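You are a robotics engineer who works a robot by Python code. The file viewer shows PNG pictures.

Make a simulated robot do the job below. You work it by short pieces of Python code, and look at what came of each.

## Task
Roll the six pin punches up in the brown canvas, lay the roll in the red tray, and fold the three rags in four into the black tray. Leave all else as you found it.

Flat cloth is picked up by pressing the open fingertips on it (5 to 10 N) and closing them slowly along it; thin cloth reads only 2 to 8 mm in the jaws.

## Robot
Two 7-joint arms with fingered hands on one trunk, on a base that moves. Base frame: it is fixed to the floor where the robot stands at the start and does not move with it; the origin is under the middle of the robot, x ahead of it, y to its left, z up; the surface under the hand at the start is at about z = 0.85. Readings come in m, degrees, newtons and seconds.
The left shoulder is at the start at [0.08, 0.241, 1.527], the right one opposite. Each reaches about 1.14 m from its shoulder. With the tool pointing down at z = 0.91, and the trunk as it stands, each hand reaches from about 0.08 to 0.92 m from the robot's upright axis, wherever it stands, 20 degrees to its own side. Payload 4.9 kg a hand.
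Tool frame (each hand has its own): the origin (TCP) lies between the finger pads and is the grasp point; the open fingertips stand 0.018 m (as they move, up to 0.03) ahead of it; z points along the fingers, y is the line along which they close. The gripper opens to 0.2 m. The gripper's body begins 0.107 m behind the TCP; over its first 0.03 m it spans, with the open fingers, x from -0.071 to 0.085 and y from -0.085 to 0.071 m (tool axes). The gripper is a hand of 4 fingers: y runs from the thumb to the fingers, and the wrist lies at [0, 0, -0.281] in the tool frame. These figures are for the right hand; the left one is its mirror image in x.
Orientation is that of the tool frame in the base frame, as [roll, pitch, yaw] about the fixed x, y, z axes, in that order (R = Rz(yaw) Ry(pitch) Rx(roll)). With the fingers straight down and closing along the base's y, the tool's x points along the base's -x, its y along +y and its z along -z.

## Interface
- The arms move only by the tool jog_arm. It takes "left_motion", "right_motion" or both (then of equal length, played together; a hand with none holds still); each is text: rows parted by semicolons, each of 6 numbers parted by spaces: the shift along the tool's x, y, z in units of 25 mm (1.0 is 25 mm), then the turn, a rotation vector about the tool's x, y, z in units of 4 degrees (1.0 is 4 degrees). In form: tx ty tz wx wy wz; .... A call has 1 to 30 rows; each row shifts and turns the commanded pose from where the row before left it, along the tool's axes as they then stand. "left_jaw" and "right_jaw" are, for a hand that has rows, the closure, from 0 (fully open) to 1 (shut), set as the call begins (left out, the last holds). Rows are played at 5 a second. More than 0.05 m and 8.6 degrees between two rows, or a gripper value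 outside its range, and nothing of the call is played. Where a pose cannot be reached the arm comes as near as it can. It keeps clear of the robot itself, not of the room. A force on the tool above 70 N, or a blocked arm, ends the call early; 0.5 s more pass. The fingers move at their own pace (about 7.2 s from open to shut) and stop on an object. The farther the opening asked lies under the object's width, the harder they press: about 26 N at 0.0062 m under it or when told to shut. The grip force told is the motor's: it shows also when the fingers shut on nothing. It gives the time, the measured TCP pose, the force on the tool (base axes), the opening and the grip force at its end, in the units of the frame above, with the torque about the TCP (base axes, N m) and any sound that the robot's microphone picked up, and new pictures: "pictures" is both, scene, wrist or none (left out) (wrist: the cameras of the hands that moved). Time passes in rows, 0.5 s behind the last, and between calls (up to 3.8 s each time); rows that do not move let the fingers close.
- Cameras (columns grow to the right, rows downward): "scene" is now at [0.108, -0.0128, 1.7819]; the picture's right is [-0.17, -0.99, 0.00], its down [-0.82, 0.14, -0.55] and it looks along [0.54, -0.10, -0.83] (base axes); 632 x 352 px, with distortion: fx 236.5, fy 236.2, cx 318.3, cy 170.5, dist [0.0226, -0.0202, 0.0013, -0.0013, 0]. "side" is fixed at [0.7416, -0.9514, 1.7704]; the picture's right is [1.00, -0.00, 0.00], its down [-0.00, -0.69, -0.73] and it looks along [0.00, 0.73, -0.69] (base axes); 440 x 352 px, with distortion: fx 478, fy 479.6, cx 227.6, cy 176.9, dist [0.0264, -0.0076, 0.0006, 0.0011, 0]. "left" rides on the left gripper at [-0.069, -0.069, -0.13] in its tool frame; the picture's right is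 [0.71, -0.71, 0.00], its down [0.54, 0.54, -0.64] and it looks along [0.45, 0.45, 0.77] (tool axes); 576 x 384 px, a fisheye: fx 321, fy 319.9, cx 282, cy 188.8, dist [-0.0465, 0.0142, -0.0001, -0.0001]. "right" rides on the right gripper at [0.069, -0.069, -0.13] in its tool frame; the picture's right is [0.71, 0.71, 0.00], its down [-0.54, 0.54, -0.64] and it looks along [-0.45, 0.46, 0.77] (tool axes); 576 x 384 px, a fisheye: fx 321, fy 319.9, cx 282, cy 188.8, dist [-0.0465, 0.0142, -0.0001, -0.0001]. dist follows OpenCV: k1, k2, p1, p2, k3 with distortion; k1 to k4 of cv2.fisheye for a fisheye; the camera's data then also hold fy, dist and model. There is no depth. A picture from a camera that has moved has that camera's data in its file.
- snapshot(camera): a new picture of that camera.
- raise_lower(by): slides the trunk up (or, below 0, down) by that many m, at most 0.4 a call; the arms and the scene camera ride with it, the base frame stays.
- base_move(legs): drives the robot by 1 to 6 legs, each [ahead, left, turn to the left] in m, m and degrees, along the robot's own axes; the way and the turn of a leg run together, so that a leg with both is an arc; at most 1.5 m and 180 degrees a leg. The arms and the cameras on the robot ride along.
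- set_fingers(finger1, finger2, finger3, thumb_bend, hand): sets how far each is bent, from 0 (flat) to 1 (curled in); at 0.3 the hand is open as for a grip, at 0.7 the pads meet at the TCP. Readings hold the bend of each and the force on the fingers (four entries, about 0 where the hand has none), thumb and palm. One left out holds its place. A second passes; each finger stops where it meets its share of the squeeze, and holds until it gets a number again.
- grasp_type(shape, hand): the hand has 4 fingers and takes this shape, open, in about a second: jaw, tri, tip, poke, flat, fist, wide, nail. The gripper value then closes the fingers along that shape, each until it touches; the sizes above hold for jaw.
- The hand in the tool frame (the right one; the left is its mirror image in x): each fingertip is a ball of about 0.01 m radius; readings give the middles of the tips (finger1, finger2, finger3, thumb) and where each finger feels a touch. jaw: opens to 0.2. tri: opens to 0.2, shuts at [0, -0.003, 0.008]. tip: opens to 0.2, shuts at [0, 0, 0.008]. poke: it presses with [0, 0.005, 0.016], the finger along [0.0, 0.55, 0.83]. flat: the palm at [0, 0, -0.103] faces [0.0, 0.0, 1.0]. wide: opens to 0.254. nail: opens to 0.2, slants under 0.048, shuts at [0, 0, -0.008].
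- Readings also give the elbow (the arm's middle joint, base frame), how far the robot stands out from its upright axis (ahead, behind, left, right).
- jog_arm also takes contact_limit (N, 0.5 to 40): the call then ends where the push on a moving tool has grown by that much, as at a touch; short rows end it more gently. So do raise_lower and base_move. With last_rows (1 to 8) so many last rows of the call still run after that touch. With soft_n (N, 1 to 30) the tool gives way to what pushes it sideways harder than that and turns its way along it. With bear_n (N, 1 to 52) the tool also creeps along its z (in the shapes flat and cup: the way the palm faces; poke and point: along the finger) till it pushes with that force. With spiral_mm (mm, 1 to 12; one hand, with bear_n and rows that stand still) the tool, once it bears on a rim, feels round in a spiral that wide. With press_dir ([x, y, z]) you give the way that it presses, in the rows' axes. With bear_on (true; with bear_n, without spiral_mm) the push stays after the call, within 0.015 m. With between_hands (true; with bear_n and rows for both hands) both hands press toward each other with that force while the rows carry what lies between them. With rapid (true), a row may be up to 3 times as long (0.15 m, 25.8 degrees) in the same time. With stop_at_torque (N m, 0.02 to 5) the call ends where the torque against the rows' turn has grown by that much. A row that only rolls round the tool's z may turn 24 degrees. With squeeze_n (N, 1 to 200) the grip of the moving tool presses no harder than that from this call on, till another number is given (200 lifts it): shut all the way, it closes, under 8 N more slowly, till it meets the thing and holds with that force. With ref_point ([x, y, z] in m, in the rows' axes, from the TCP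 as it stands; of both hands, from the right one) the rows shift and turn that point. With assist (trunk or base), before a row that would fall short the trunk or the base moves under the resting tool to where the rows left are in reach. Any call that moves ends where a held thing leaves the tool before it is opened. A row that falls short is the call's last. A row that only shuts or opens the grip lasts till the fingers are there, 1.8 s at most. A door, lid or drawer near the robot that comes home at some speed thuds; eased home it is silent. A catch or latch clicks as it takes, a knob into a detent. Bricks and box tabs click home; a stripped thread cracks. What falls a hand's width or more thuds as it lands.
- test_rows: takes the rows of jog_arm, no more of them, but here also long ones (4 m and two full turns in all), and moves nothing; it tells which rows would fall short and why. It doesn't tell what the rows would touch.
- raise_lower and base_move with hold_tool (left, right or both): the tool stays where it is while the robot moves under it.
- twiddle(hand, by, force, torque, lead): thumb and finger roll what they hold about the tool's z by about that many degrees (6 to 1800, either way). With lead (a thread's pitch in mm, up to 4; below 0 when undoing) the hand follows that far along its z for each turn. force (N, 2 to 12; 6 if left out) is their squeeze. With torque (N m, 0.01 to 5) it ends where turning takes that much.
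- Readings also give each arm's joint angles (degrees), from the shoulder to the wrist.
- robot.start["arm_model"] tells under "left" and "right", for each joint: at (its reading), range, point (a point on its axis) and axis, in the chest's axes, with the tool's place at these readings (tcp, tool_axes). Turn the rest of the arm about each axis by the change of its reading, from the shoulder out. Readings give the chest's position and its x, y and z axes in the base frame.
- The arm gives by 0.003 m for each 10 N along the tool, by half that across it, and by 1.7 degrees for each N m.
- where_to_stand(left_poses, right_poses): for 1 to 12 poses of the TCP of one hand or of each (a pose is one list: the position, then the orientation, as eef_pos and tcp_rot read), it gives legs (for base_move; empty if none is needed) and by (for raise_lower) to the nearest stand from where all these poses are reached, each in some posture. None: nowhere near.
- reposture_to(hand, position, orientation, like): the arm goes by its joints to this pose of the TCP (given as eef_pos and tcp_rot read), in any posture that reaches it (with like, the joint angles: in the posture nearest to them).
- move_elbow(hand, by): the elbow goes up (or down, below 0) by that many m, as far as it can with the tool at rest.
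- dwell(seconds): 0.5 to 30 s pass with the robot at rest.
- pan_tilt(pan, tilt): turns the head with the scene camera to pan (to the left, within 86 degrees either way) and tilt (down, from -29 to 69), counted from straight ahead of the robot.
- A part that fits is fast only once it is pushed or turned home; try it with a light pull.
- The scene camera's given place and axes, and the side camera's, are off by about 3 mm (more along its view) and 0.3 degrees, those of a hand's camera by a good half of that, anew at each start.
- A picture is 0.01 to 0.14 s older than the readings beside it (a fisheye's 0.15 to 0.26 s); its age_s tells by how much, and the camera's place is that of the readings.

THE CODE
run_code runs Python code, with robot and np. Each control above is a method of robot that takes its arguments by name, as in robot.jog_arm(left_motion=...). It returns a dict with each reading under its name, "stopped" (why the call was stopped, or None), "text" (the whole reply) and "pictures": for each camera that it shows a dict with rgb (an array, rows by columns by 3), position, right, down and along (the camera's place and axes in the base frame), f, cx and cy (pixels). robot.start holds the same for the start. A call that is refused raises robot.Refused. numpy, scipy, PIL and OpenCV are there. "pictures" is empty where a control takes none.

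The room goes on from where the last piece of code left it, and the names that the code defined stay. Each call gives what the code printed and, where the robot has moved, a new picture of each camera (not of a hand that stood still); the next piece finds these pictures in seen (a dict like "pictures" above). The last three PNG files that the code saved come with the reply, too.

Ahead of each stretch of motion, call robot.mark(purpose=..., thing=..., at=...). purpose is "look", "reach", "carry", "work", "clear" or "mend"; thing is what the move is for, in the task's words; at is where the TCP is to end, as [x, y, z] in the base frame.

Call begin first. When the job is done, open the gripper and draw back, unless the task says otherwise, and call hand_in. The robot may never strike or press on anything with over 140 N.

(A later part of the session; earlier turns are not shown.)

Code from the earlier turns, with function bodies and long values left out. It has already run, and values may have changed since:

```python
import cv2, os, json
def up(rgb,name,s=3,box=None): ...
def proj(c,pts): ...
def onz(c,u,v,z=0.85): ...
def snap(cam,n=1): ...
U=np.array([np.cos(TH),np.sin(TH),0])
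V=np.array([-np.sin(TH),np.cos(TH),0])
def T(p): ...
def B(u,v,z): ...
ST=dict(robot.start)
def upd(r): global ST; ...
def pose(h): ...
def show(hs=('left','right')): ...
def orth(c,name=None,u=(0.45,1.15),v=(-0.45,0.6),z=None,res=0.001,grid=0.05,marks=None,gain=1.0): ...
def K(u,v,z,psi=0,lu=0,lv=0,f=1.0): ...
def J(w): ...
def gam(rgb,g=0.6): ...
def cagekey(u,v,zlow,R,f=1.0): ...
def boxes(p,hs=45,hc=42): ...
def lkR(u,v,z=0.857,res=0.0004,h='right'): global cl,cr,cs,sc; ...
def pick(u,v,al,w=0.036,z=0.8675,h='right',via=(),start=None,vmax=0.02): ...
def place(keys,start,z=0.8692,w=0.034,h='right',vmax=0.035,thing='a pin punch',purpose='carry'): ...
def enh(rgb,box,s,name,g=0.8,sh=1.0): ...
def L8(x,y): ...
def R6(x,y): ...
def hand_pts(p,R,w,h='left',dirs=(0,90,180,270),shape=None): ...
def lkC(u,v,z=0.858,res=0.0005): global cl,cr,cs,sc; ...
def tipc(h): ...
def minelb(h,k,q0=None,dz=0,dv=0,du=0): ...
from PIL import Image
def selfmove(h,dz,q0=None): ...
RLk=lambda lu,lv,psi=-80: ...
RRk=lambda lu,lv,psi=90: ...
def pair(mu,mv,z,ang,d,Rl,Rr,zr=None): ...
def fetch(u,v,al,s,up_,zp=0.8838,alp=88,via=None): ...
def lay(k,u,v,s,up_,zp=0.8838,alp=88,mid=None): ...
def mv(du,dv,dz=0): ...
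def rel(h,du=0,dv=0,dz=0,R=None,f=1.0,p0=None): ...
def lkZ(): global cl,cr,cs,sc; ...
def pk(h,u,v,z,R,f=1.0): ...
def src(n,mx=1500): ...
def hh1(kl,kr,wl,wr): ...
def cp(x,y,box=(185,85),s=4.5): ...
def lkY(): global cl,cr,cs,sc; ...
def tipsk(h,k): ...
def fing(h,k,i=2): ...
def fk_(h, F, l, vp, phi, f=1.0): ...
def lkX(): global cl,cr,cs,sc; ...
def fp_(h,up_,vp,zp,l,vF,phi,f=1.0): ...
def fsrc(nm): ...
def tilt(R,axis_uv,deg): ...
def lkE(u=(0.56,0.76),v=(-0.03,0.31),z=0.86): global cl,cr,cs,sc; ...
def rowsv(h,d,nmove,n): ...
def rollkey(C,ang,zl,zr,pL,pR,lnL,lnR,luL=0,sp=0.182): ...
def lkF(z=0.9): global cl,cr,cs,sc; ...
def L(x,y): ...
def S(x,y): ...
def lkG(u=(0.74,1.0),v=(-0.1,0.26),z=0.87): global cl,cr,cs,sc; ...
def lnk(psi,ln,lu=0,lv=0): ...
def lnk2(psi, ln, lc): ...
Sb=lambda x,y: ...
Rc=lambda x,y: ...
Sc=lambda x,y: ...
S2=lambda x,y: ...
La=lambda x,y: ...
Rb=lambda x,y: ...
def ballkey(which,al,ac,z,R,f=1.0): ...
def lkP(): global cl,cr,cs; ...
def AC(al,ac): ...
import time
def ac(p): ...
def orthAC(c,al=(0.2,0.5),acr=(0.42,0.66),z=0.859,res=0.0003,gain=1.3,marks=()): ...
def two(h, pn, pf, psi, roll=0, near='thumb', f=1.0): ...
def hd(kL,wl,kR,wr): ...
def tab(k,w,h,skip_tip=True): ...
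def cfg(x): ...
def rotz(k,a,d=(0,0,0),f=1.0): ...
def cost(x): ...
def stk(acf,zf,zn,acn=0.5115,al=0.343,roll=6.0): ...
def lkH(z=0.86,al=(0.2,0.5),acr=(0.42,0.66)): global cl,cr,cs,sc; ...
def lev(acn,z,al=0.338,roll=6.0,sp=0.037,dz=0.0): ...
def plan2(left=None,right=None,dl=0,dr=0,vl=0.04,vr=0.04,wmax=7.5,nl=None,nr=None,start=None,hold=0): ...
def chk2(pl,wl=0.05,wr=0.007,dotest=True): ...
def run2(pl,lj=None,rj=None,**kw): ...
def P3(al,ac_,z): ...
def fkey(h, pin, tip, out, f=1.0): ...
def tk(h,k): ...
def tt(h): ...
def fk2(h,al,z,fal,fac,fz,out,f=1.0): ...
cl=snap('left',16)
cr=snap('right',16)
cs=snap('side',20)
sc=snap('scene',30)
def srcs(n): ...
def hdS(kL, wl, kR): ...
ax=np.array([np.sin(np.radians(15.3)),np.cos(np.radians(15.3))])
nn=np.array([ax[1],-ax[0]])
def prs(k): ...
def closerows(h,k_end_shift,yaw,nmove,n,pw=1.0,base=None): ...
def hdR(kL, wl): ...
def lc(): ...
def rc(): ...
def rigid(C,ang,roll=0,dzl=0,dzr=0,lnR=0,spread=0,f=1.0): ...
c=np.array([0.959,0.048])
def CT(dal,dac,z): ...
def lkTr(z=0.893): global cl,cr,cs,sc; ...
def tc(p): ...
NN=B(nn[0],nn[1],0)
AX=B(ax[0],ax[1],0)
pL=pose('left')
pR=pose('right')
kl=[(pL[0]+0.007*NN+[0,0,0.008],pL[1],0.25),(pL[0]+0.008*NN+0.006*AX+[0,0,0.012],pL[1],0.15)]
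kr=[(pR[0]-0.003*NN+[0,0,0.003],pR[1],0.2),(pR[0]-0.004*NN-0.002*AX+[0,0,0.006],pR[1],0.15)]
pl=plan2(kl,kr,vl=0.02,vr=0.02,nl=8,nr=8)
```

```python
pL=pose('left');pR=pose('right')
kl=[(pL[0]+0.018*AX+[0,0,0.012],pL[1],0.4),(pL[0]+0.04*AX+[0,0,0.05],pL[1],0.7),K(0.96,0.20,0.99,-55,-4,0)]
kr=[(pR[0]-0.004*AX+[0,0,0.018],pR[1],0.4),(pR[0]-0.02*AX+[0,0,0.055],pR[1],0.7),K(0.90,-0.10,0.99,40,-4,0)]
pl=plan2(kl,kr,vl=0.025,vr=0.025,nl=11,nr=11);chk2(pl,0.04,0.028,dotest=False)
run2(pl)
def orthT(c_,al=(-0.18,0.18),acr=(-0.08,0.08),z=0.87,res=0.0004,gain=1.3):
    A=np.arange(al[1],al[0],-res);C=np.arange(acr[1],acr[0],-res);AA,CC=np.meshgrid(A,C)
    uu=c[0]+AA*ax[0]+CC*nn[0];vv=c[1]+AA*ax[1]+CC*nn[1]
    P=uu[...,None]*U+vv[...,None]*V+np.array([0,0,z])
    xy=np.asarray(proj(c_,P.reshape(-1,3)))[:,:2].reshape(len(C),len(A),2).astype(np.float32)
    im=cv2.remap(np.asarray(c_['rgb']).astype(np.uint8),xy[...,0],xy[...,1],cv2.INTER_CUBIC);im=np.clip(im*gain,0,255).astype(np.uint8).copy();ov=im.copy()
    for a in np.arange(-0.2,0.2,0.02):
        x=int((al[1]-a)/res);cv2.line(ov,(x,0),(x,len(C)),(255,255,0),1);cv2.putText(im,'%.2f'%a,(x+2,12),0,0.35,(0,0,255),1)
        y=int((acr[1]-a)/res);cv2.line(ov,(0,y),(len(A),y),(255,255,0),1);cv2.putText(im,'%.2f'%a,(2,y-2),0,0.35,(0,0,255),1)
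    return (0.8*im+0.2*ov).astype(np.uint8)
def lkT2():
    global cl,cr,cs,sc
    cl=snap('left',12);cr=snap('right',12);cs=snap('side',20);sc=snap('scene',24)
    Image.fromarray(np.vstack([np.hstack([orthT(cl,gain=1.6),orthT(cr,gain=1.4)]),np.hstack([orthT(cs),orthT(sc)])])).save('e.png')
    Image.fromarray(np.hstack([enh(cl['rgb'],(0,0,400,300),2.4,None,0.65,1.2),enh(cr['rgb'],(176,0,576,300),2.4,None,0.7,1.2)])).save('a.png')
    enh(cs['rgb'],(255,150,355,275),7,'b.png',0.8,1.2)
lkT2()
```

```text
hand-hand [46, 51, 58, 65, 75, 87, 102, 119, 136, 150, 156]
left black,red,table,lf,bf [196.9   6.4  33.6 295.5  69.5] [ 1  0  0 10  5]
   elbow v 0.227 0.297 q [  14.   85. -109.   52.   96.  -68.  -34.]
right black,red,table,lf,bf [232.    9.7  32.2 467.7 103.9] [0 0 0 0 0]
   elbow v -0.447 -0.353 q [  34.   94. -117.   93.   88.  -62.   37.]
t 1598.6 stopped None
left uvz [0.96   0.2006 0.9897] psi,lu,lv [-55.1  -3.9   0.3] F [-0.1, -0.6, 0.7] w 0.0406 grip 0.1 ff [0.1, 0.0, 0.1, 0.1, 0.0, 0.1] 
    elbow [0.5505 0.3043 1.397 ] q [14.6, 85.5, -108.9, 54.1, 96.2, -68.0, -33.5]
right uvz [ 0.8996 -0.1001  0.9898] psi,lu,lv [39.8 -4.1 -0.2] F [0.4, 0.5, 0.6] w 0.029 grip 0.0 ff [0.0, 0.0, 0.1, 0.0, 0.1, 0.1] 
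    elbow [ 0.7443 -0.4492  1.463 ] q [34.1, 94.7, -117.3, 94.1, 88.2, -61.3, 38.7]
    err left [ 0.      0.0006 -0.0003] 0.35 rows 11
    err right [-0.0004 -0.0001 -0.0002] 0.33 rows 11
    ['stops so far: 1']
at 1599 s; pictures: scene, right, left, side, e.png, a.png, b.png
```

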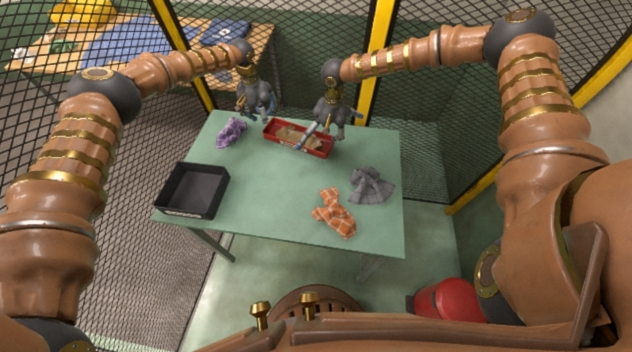

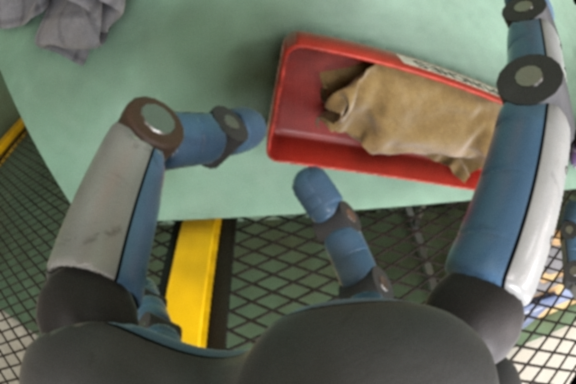

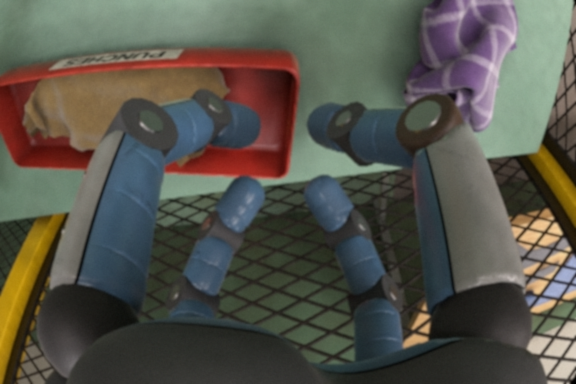

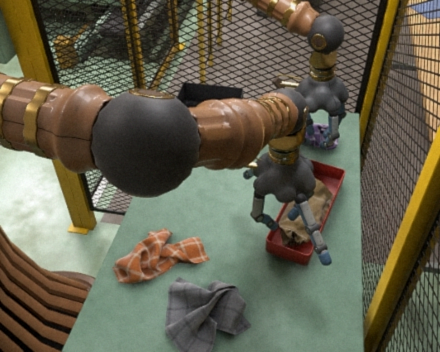

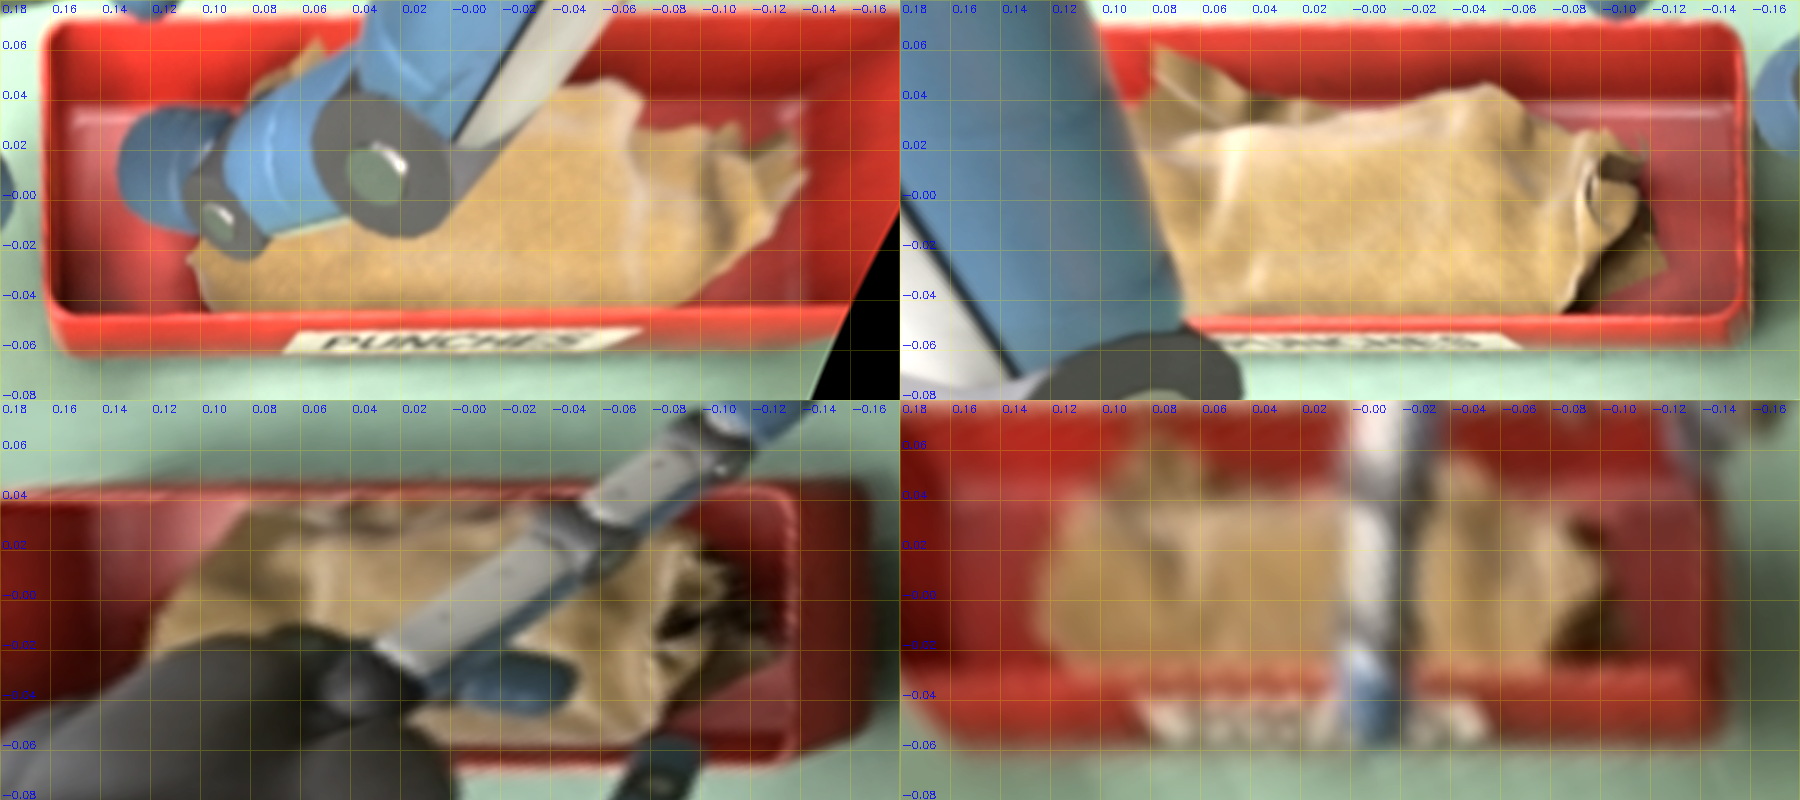

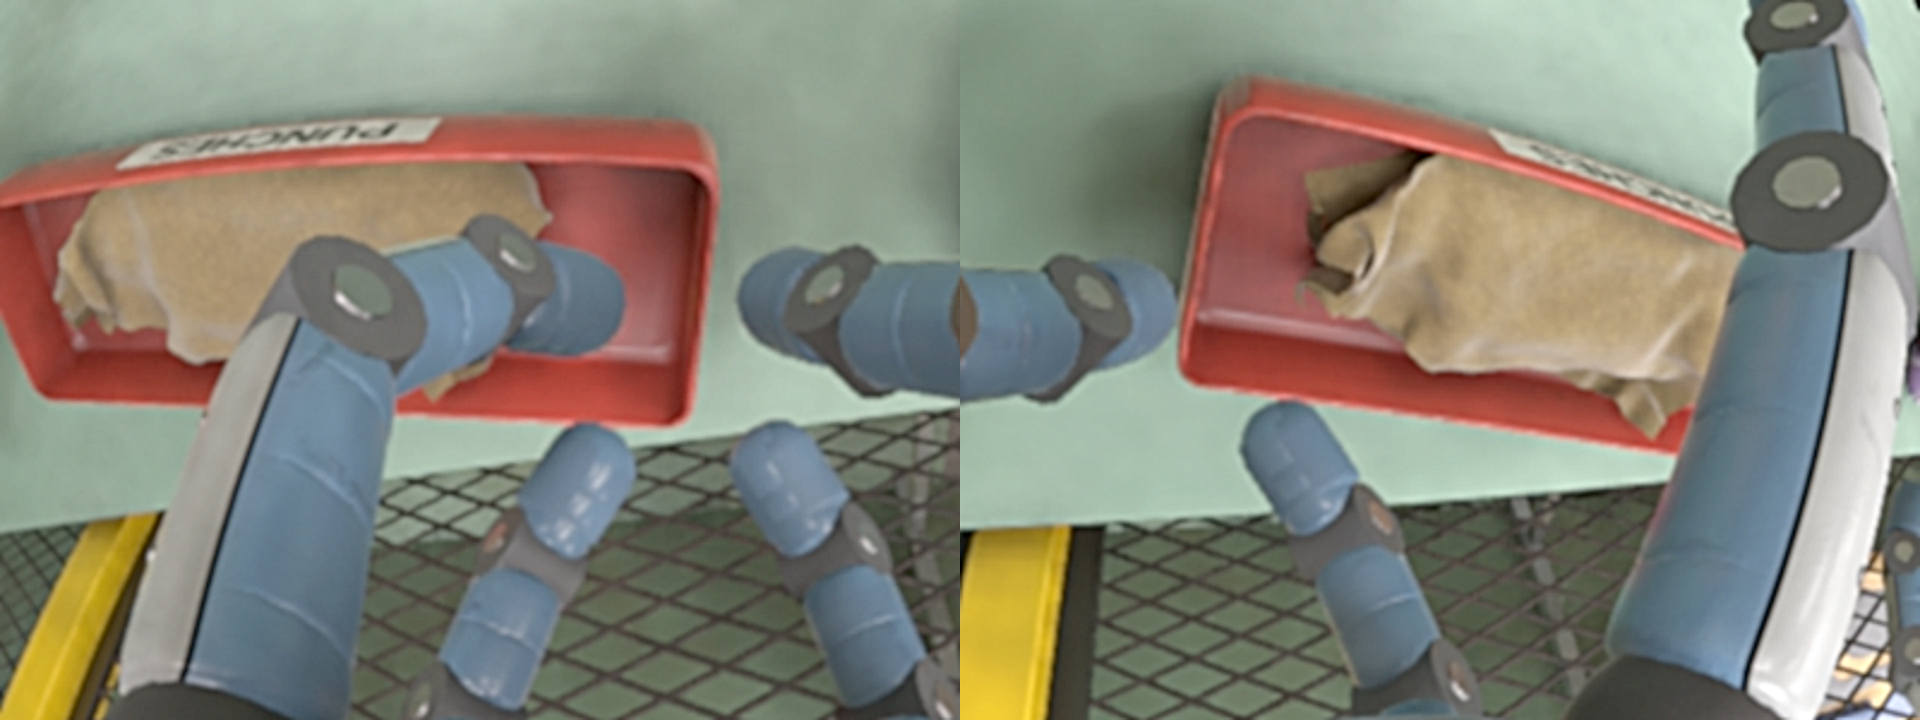

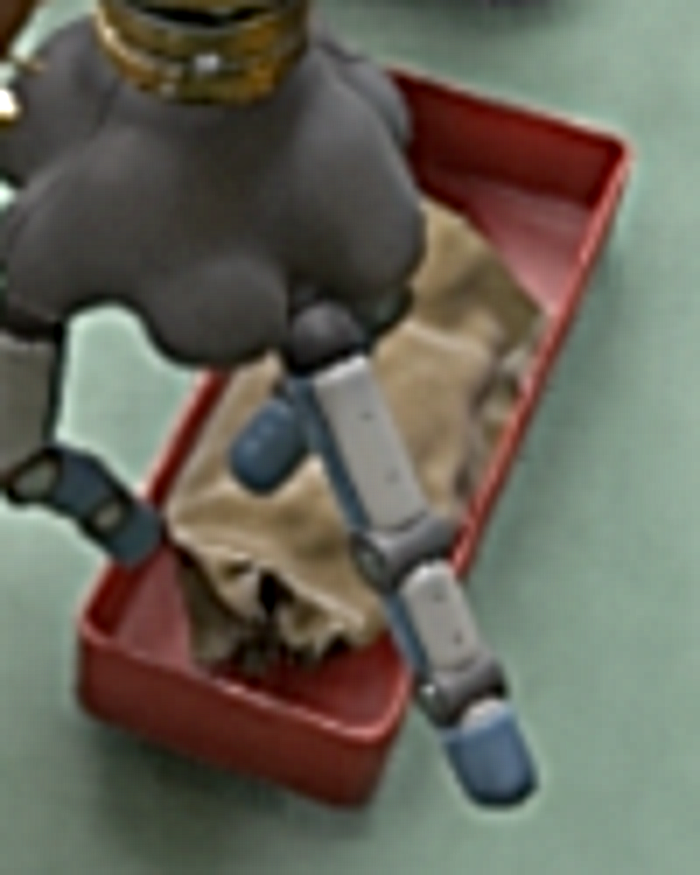

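```python
print(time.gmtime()[3:5])
cs=snap('side',30);sc=snap('scene',30);cl=snap('left',12)
Image.fromarray(np.hstack([enh(cs['rgb'],(105,220,260,352),7,None,0.8,1.3),enh(sc['rgb'],(300,150,405,249),8.6,None,0.85,1.3)[:924].repeat(1,0) if False else np.array(Image.fromarray(enh(sc['rgb'],(300,150,405,249),8.6,None,0.85,1.3)).resize((880,924)))])).save('a.png')
enh(cl['rgb'],(380,0,560,140),6,'b.png',0.7,1.2)
Image.fromarray(np.hstack([orth(c_,None,u=(0.5,0.9),v=(-0.42,0.0),z=0.86,res=0.0005,gain=1.2,grid=0.02) for c_ in (cs,sc)])).save('e.png')
```

```text
(3, 17)
at 1599 s; pictures: a.png, b.png, e.png
```

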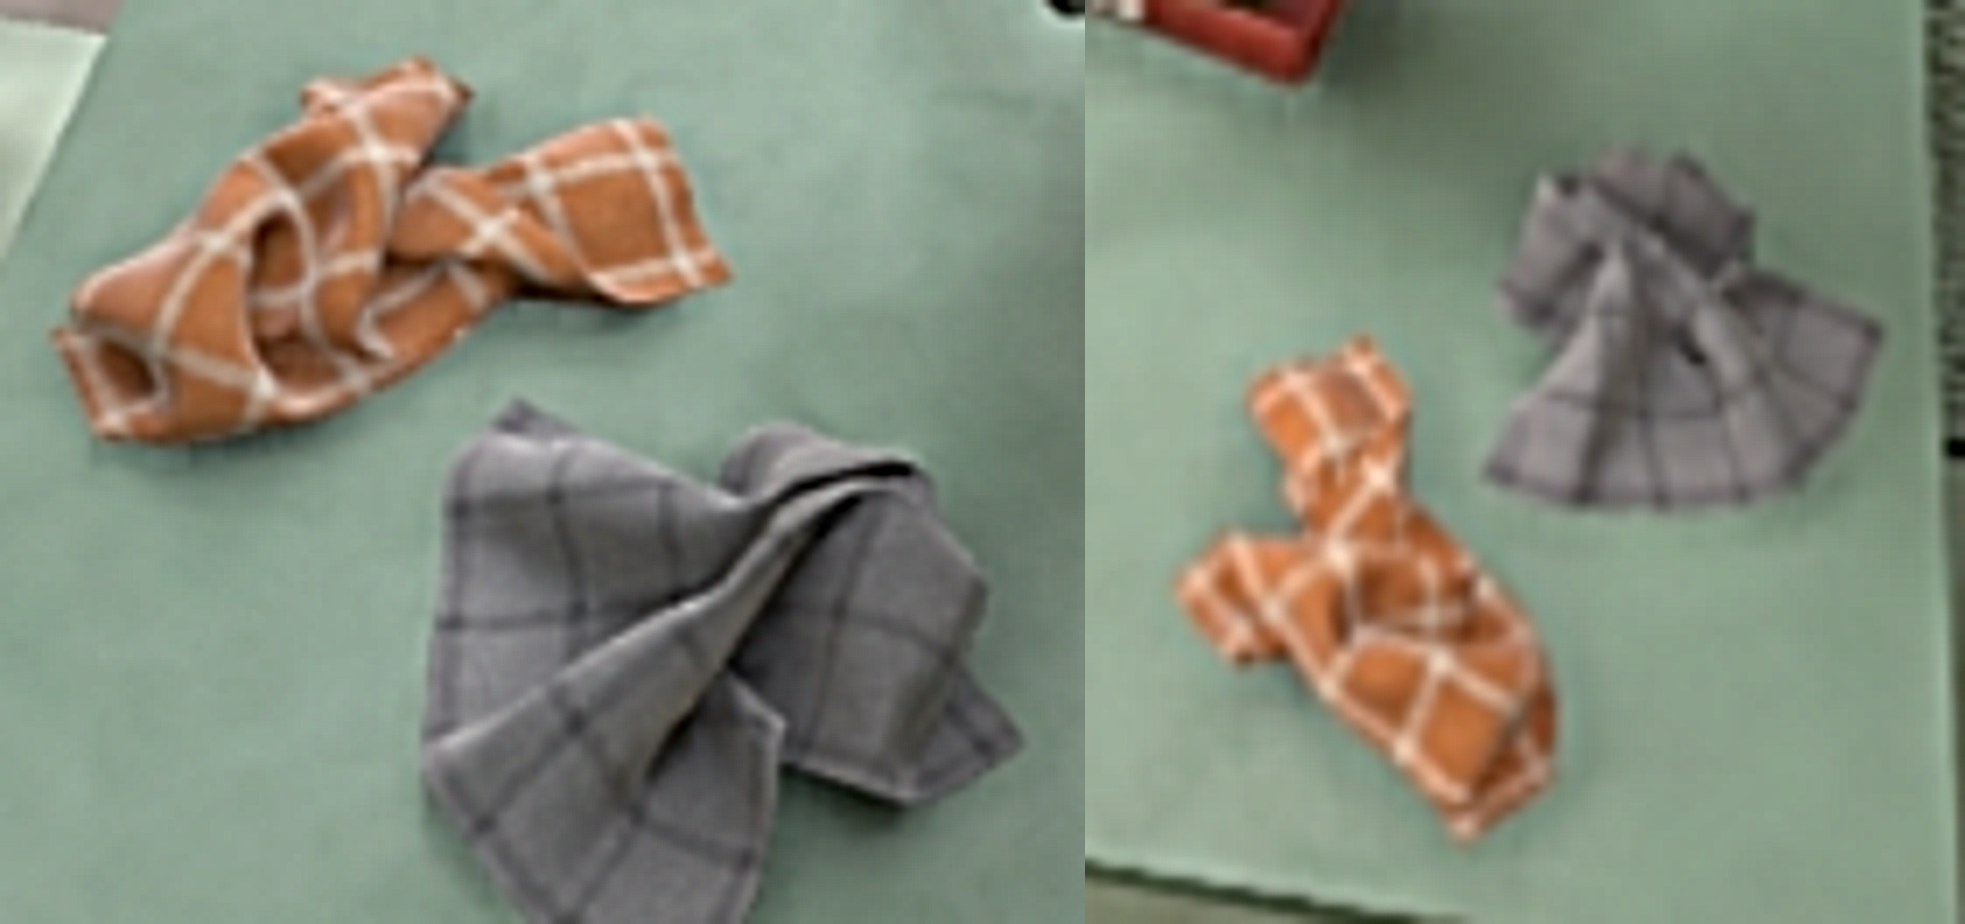

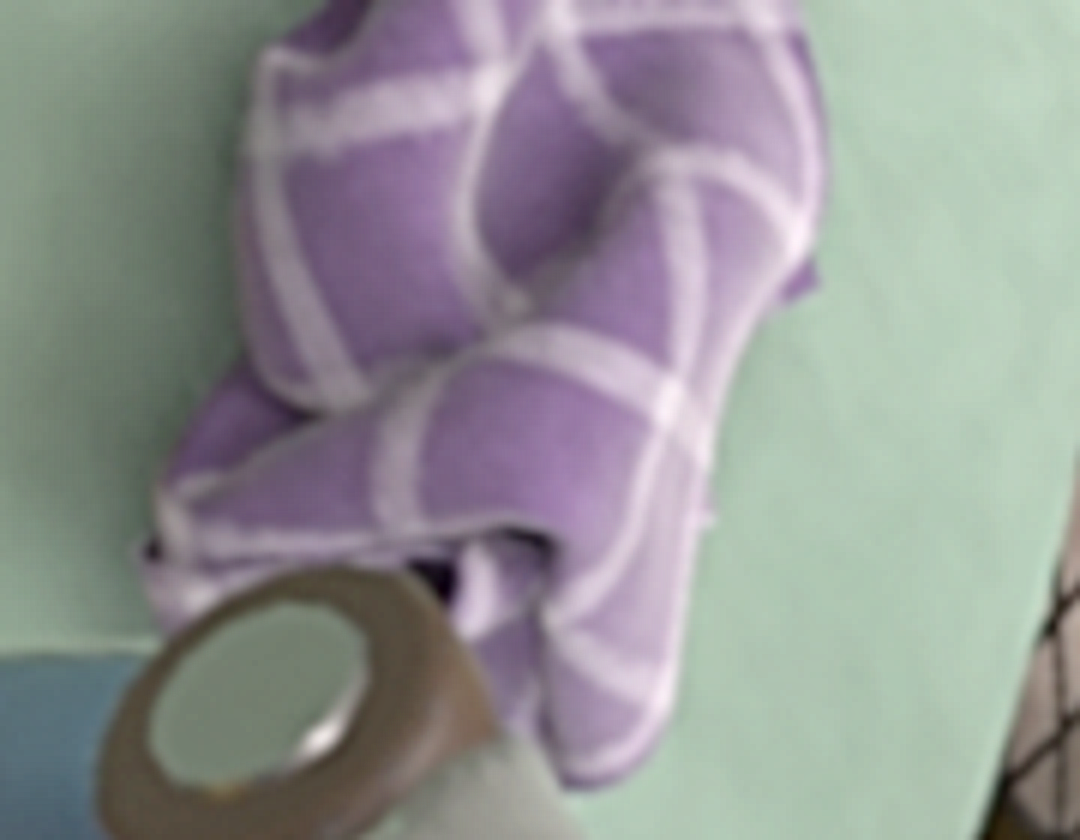

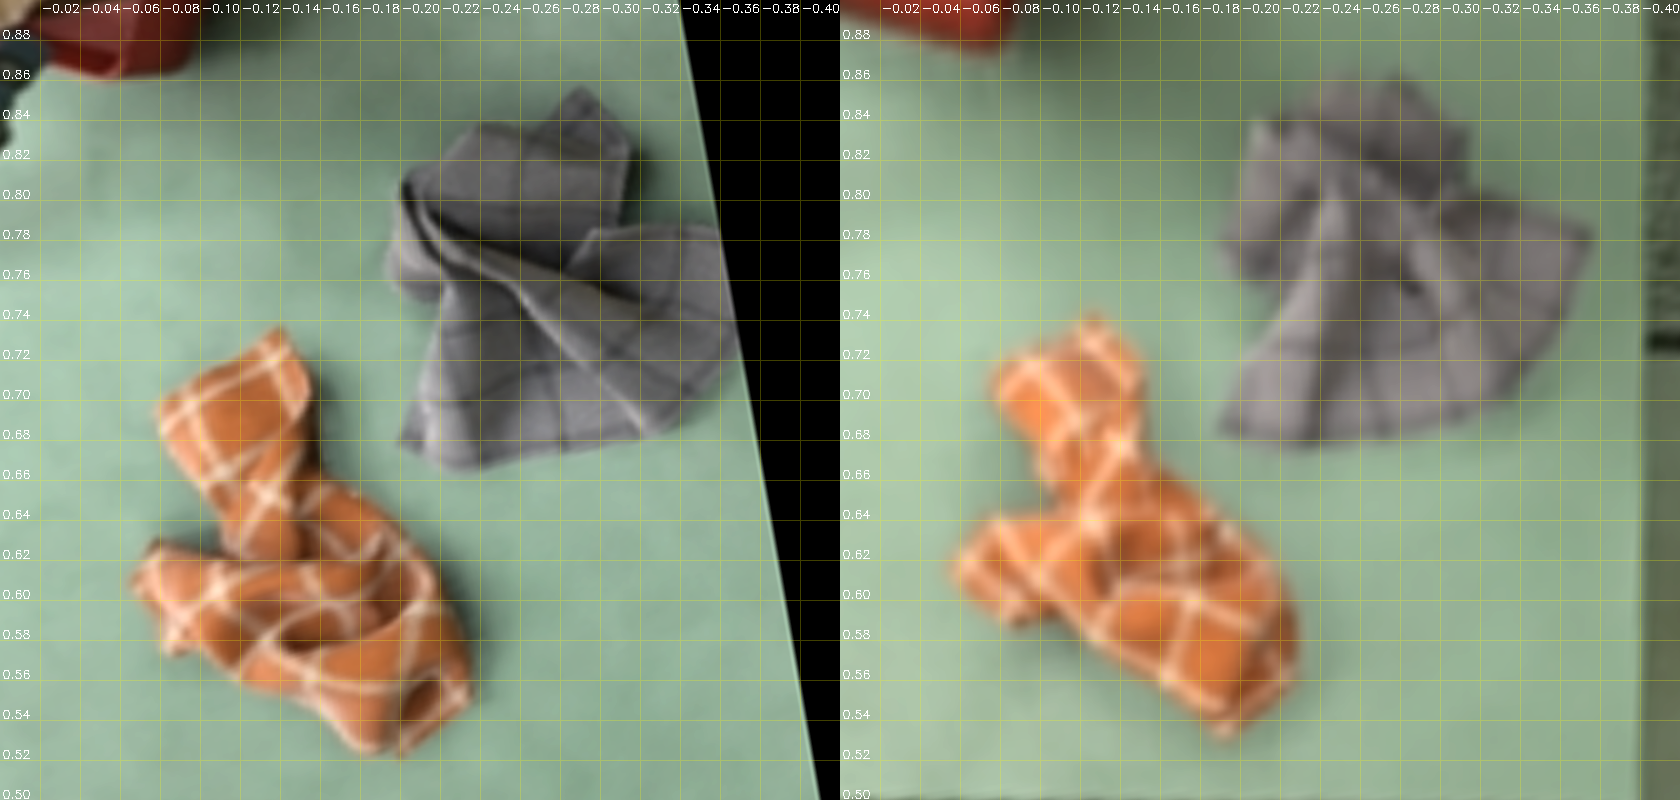

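```python
import inspect
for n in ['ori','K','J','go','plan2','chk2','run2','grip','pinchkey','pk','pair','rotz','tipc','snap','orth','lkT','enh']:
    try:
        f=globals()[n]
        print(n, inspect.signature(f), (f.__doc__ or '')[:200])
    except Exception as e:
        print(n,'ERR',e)
show()
```

```text
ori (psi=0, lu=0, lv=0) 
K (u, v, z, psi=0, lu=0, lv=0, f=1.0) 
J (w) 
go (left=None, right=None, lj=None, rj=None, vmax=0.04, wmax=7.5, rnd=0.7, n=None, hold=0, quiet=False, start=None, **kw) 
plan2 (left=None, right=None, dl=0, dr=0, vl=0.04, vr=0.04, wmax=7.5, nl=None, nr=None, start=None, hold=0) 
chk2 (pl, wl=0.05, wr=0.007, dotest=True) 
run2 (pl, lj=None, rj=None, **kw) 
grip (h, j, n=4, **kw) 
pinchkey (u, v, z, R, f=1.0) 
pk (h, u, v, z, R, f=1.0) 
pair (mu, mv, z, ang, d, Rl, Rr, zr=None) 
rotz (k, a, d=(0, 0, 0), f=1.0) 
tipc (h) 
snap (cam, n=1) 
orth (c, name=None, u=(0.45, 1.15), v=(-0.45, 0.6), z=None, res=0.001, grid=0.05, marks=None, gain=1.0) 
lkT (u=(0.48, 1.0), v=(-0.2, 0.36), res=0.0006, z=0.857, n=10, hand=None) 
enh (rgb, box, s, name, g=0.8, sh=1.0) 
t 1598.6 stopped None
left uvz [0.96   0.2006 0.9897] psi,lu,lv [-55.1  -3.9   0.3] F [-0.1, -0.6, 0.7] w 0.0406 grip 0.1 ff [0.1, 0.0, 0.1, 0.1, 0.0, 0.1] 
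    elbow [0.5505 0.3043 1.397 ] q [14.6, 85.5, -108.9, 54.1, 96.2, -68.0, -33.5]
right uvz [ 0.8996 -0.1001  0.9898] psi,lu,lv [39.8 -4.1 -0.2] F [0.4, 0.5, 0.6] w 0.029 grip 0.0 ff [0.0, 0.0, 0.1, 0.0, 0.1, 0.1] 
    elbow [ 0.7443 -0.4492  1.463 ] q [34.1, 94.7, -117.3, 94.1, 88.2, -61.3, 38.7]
at 1599 s; pictures: none, as the robot has not moved
```

```python
cs=snap('scene',6); cd=snap('side',6)
from PIL import Image
Image.fromarray(np.clip(cs['rgb'],0,255).astype(np.uint8)).resize((1264*3//2,704*3//2),Image.LANCZOS).save('a.png')
Image.fromarray(np.clip(cd['rgb'],0,255).astype(np.uint8)).resize((440*3,352*3),Image.LANCZOS).save('b.png')
```

```text
at 1599 s; pictures: a.png, b.png
```

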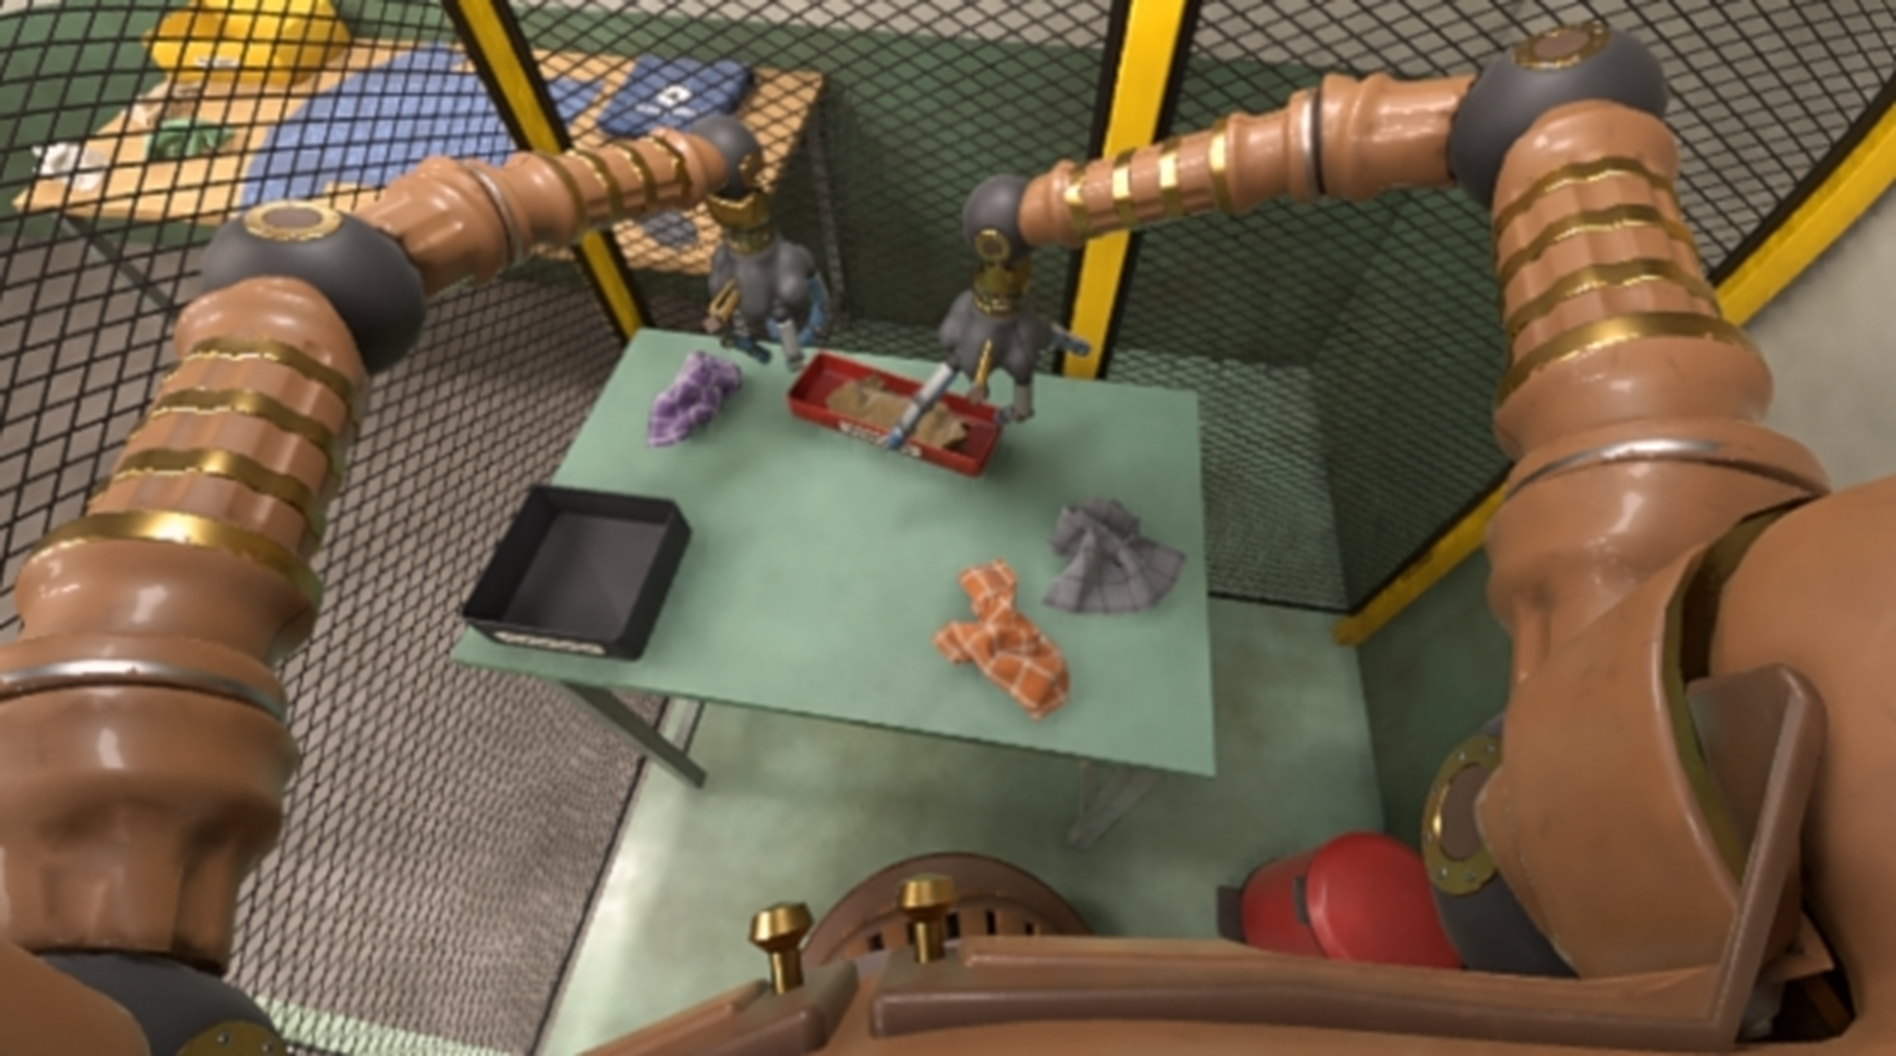

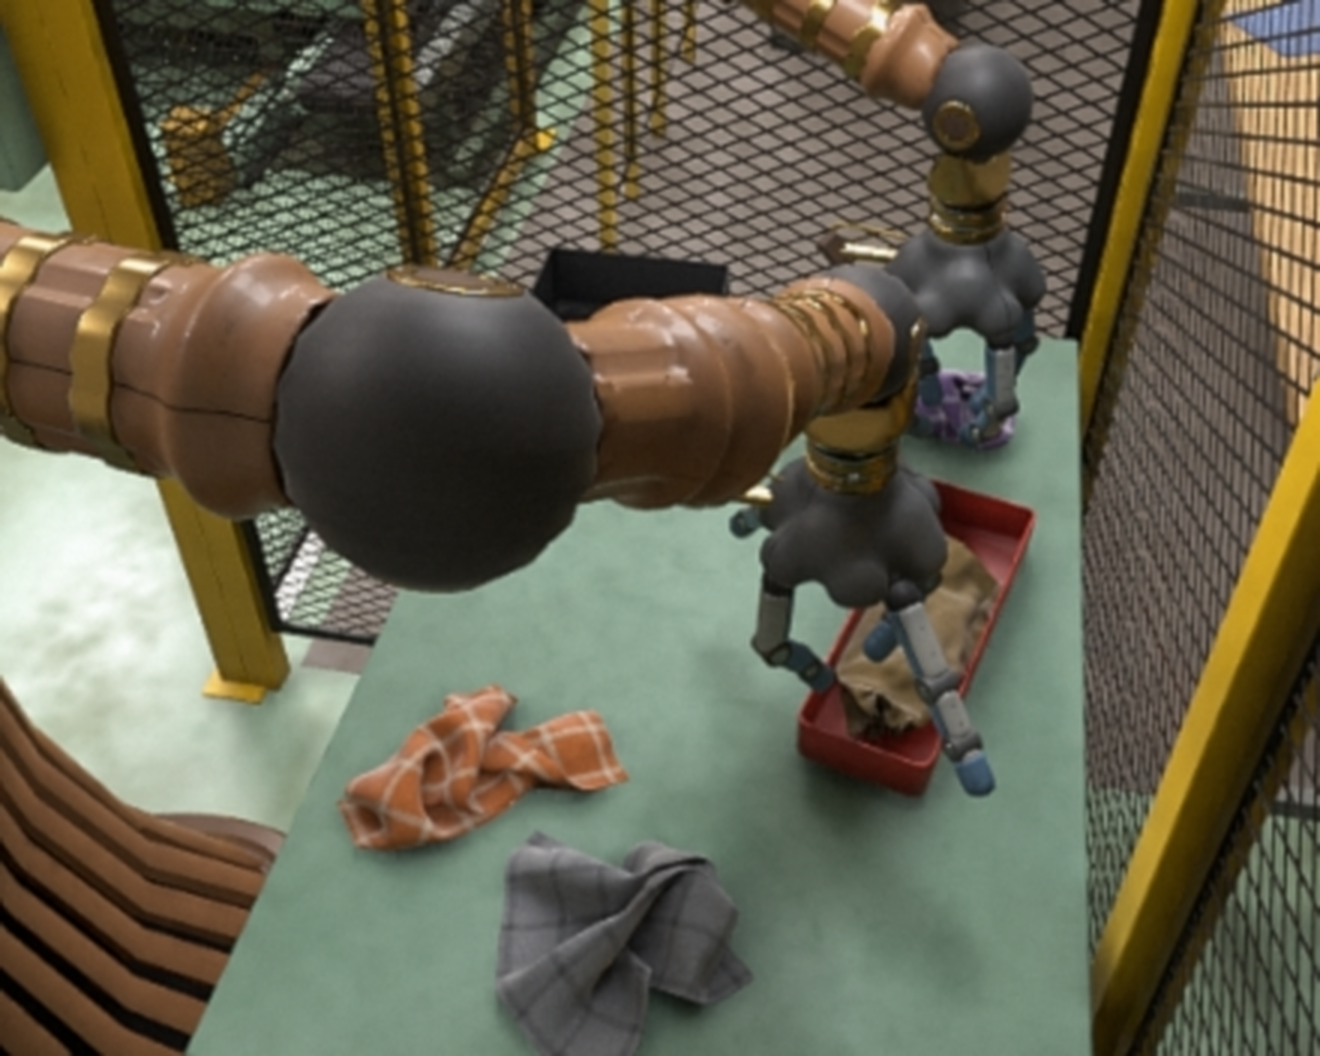

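```python
cs=snap('side',16); sc=snap('scene',16)
u_=(0.48,0.90);v_=(-0.42,0.02)
Image.fromarray(np.hstack([orth(c,None,u=u_,v=v_,z=0.857,res=0.00046,gain=1.3,grid=0.05) for c in (sc,cs)])).save('c.png')
enh(cs['rgb'],(100,215,270,352),9,'a.png',0.85,1.2)
cr=snap('right',4); up(gam(cr['rgb'],0.8),'b.png',2)
```

```text
at 1599 s; pictures: c.png, a.png, b.png
```

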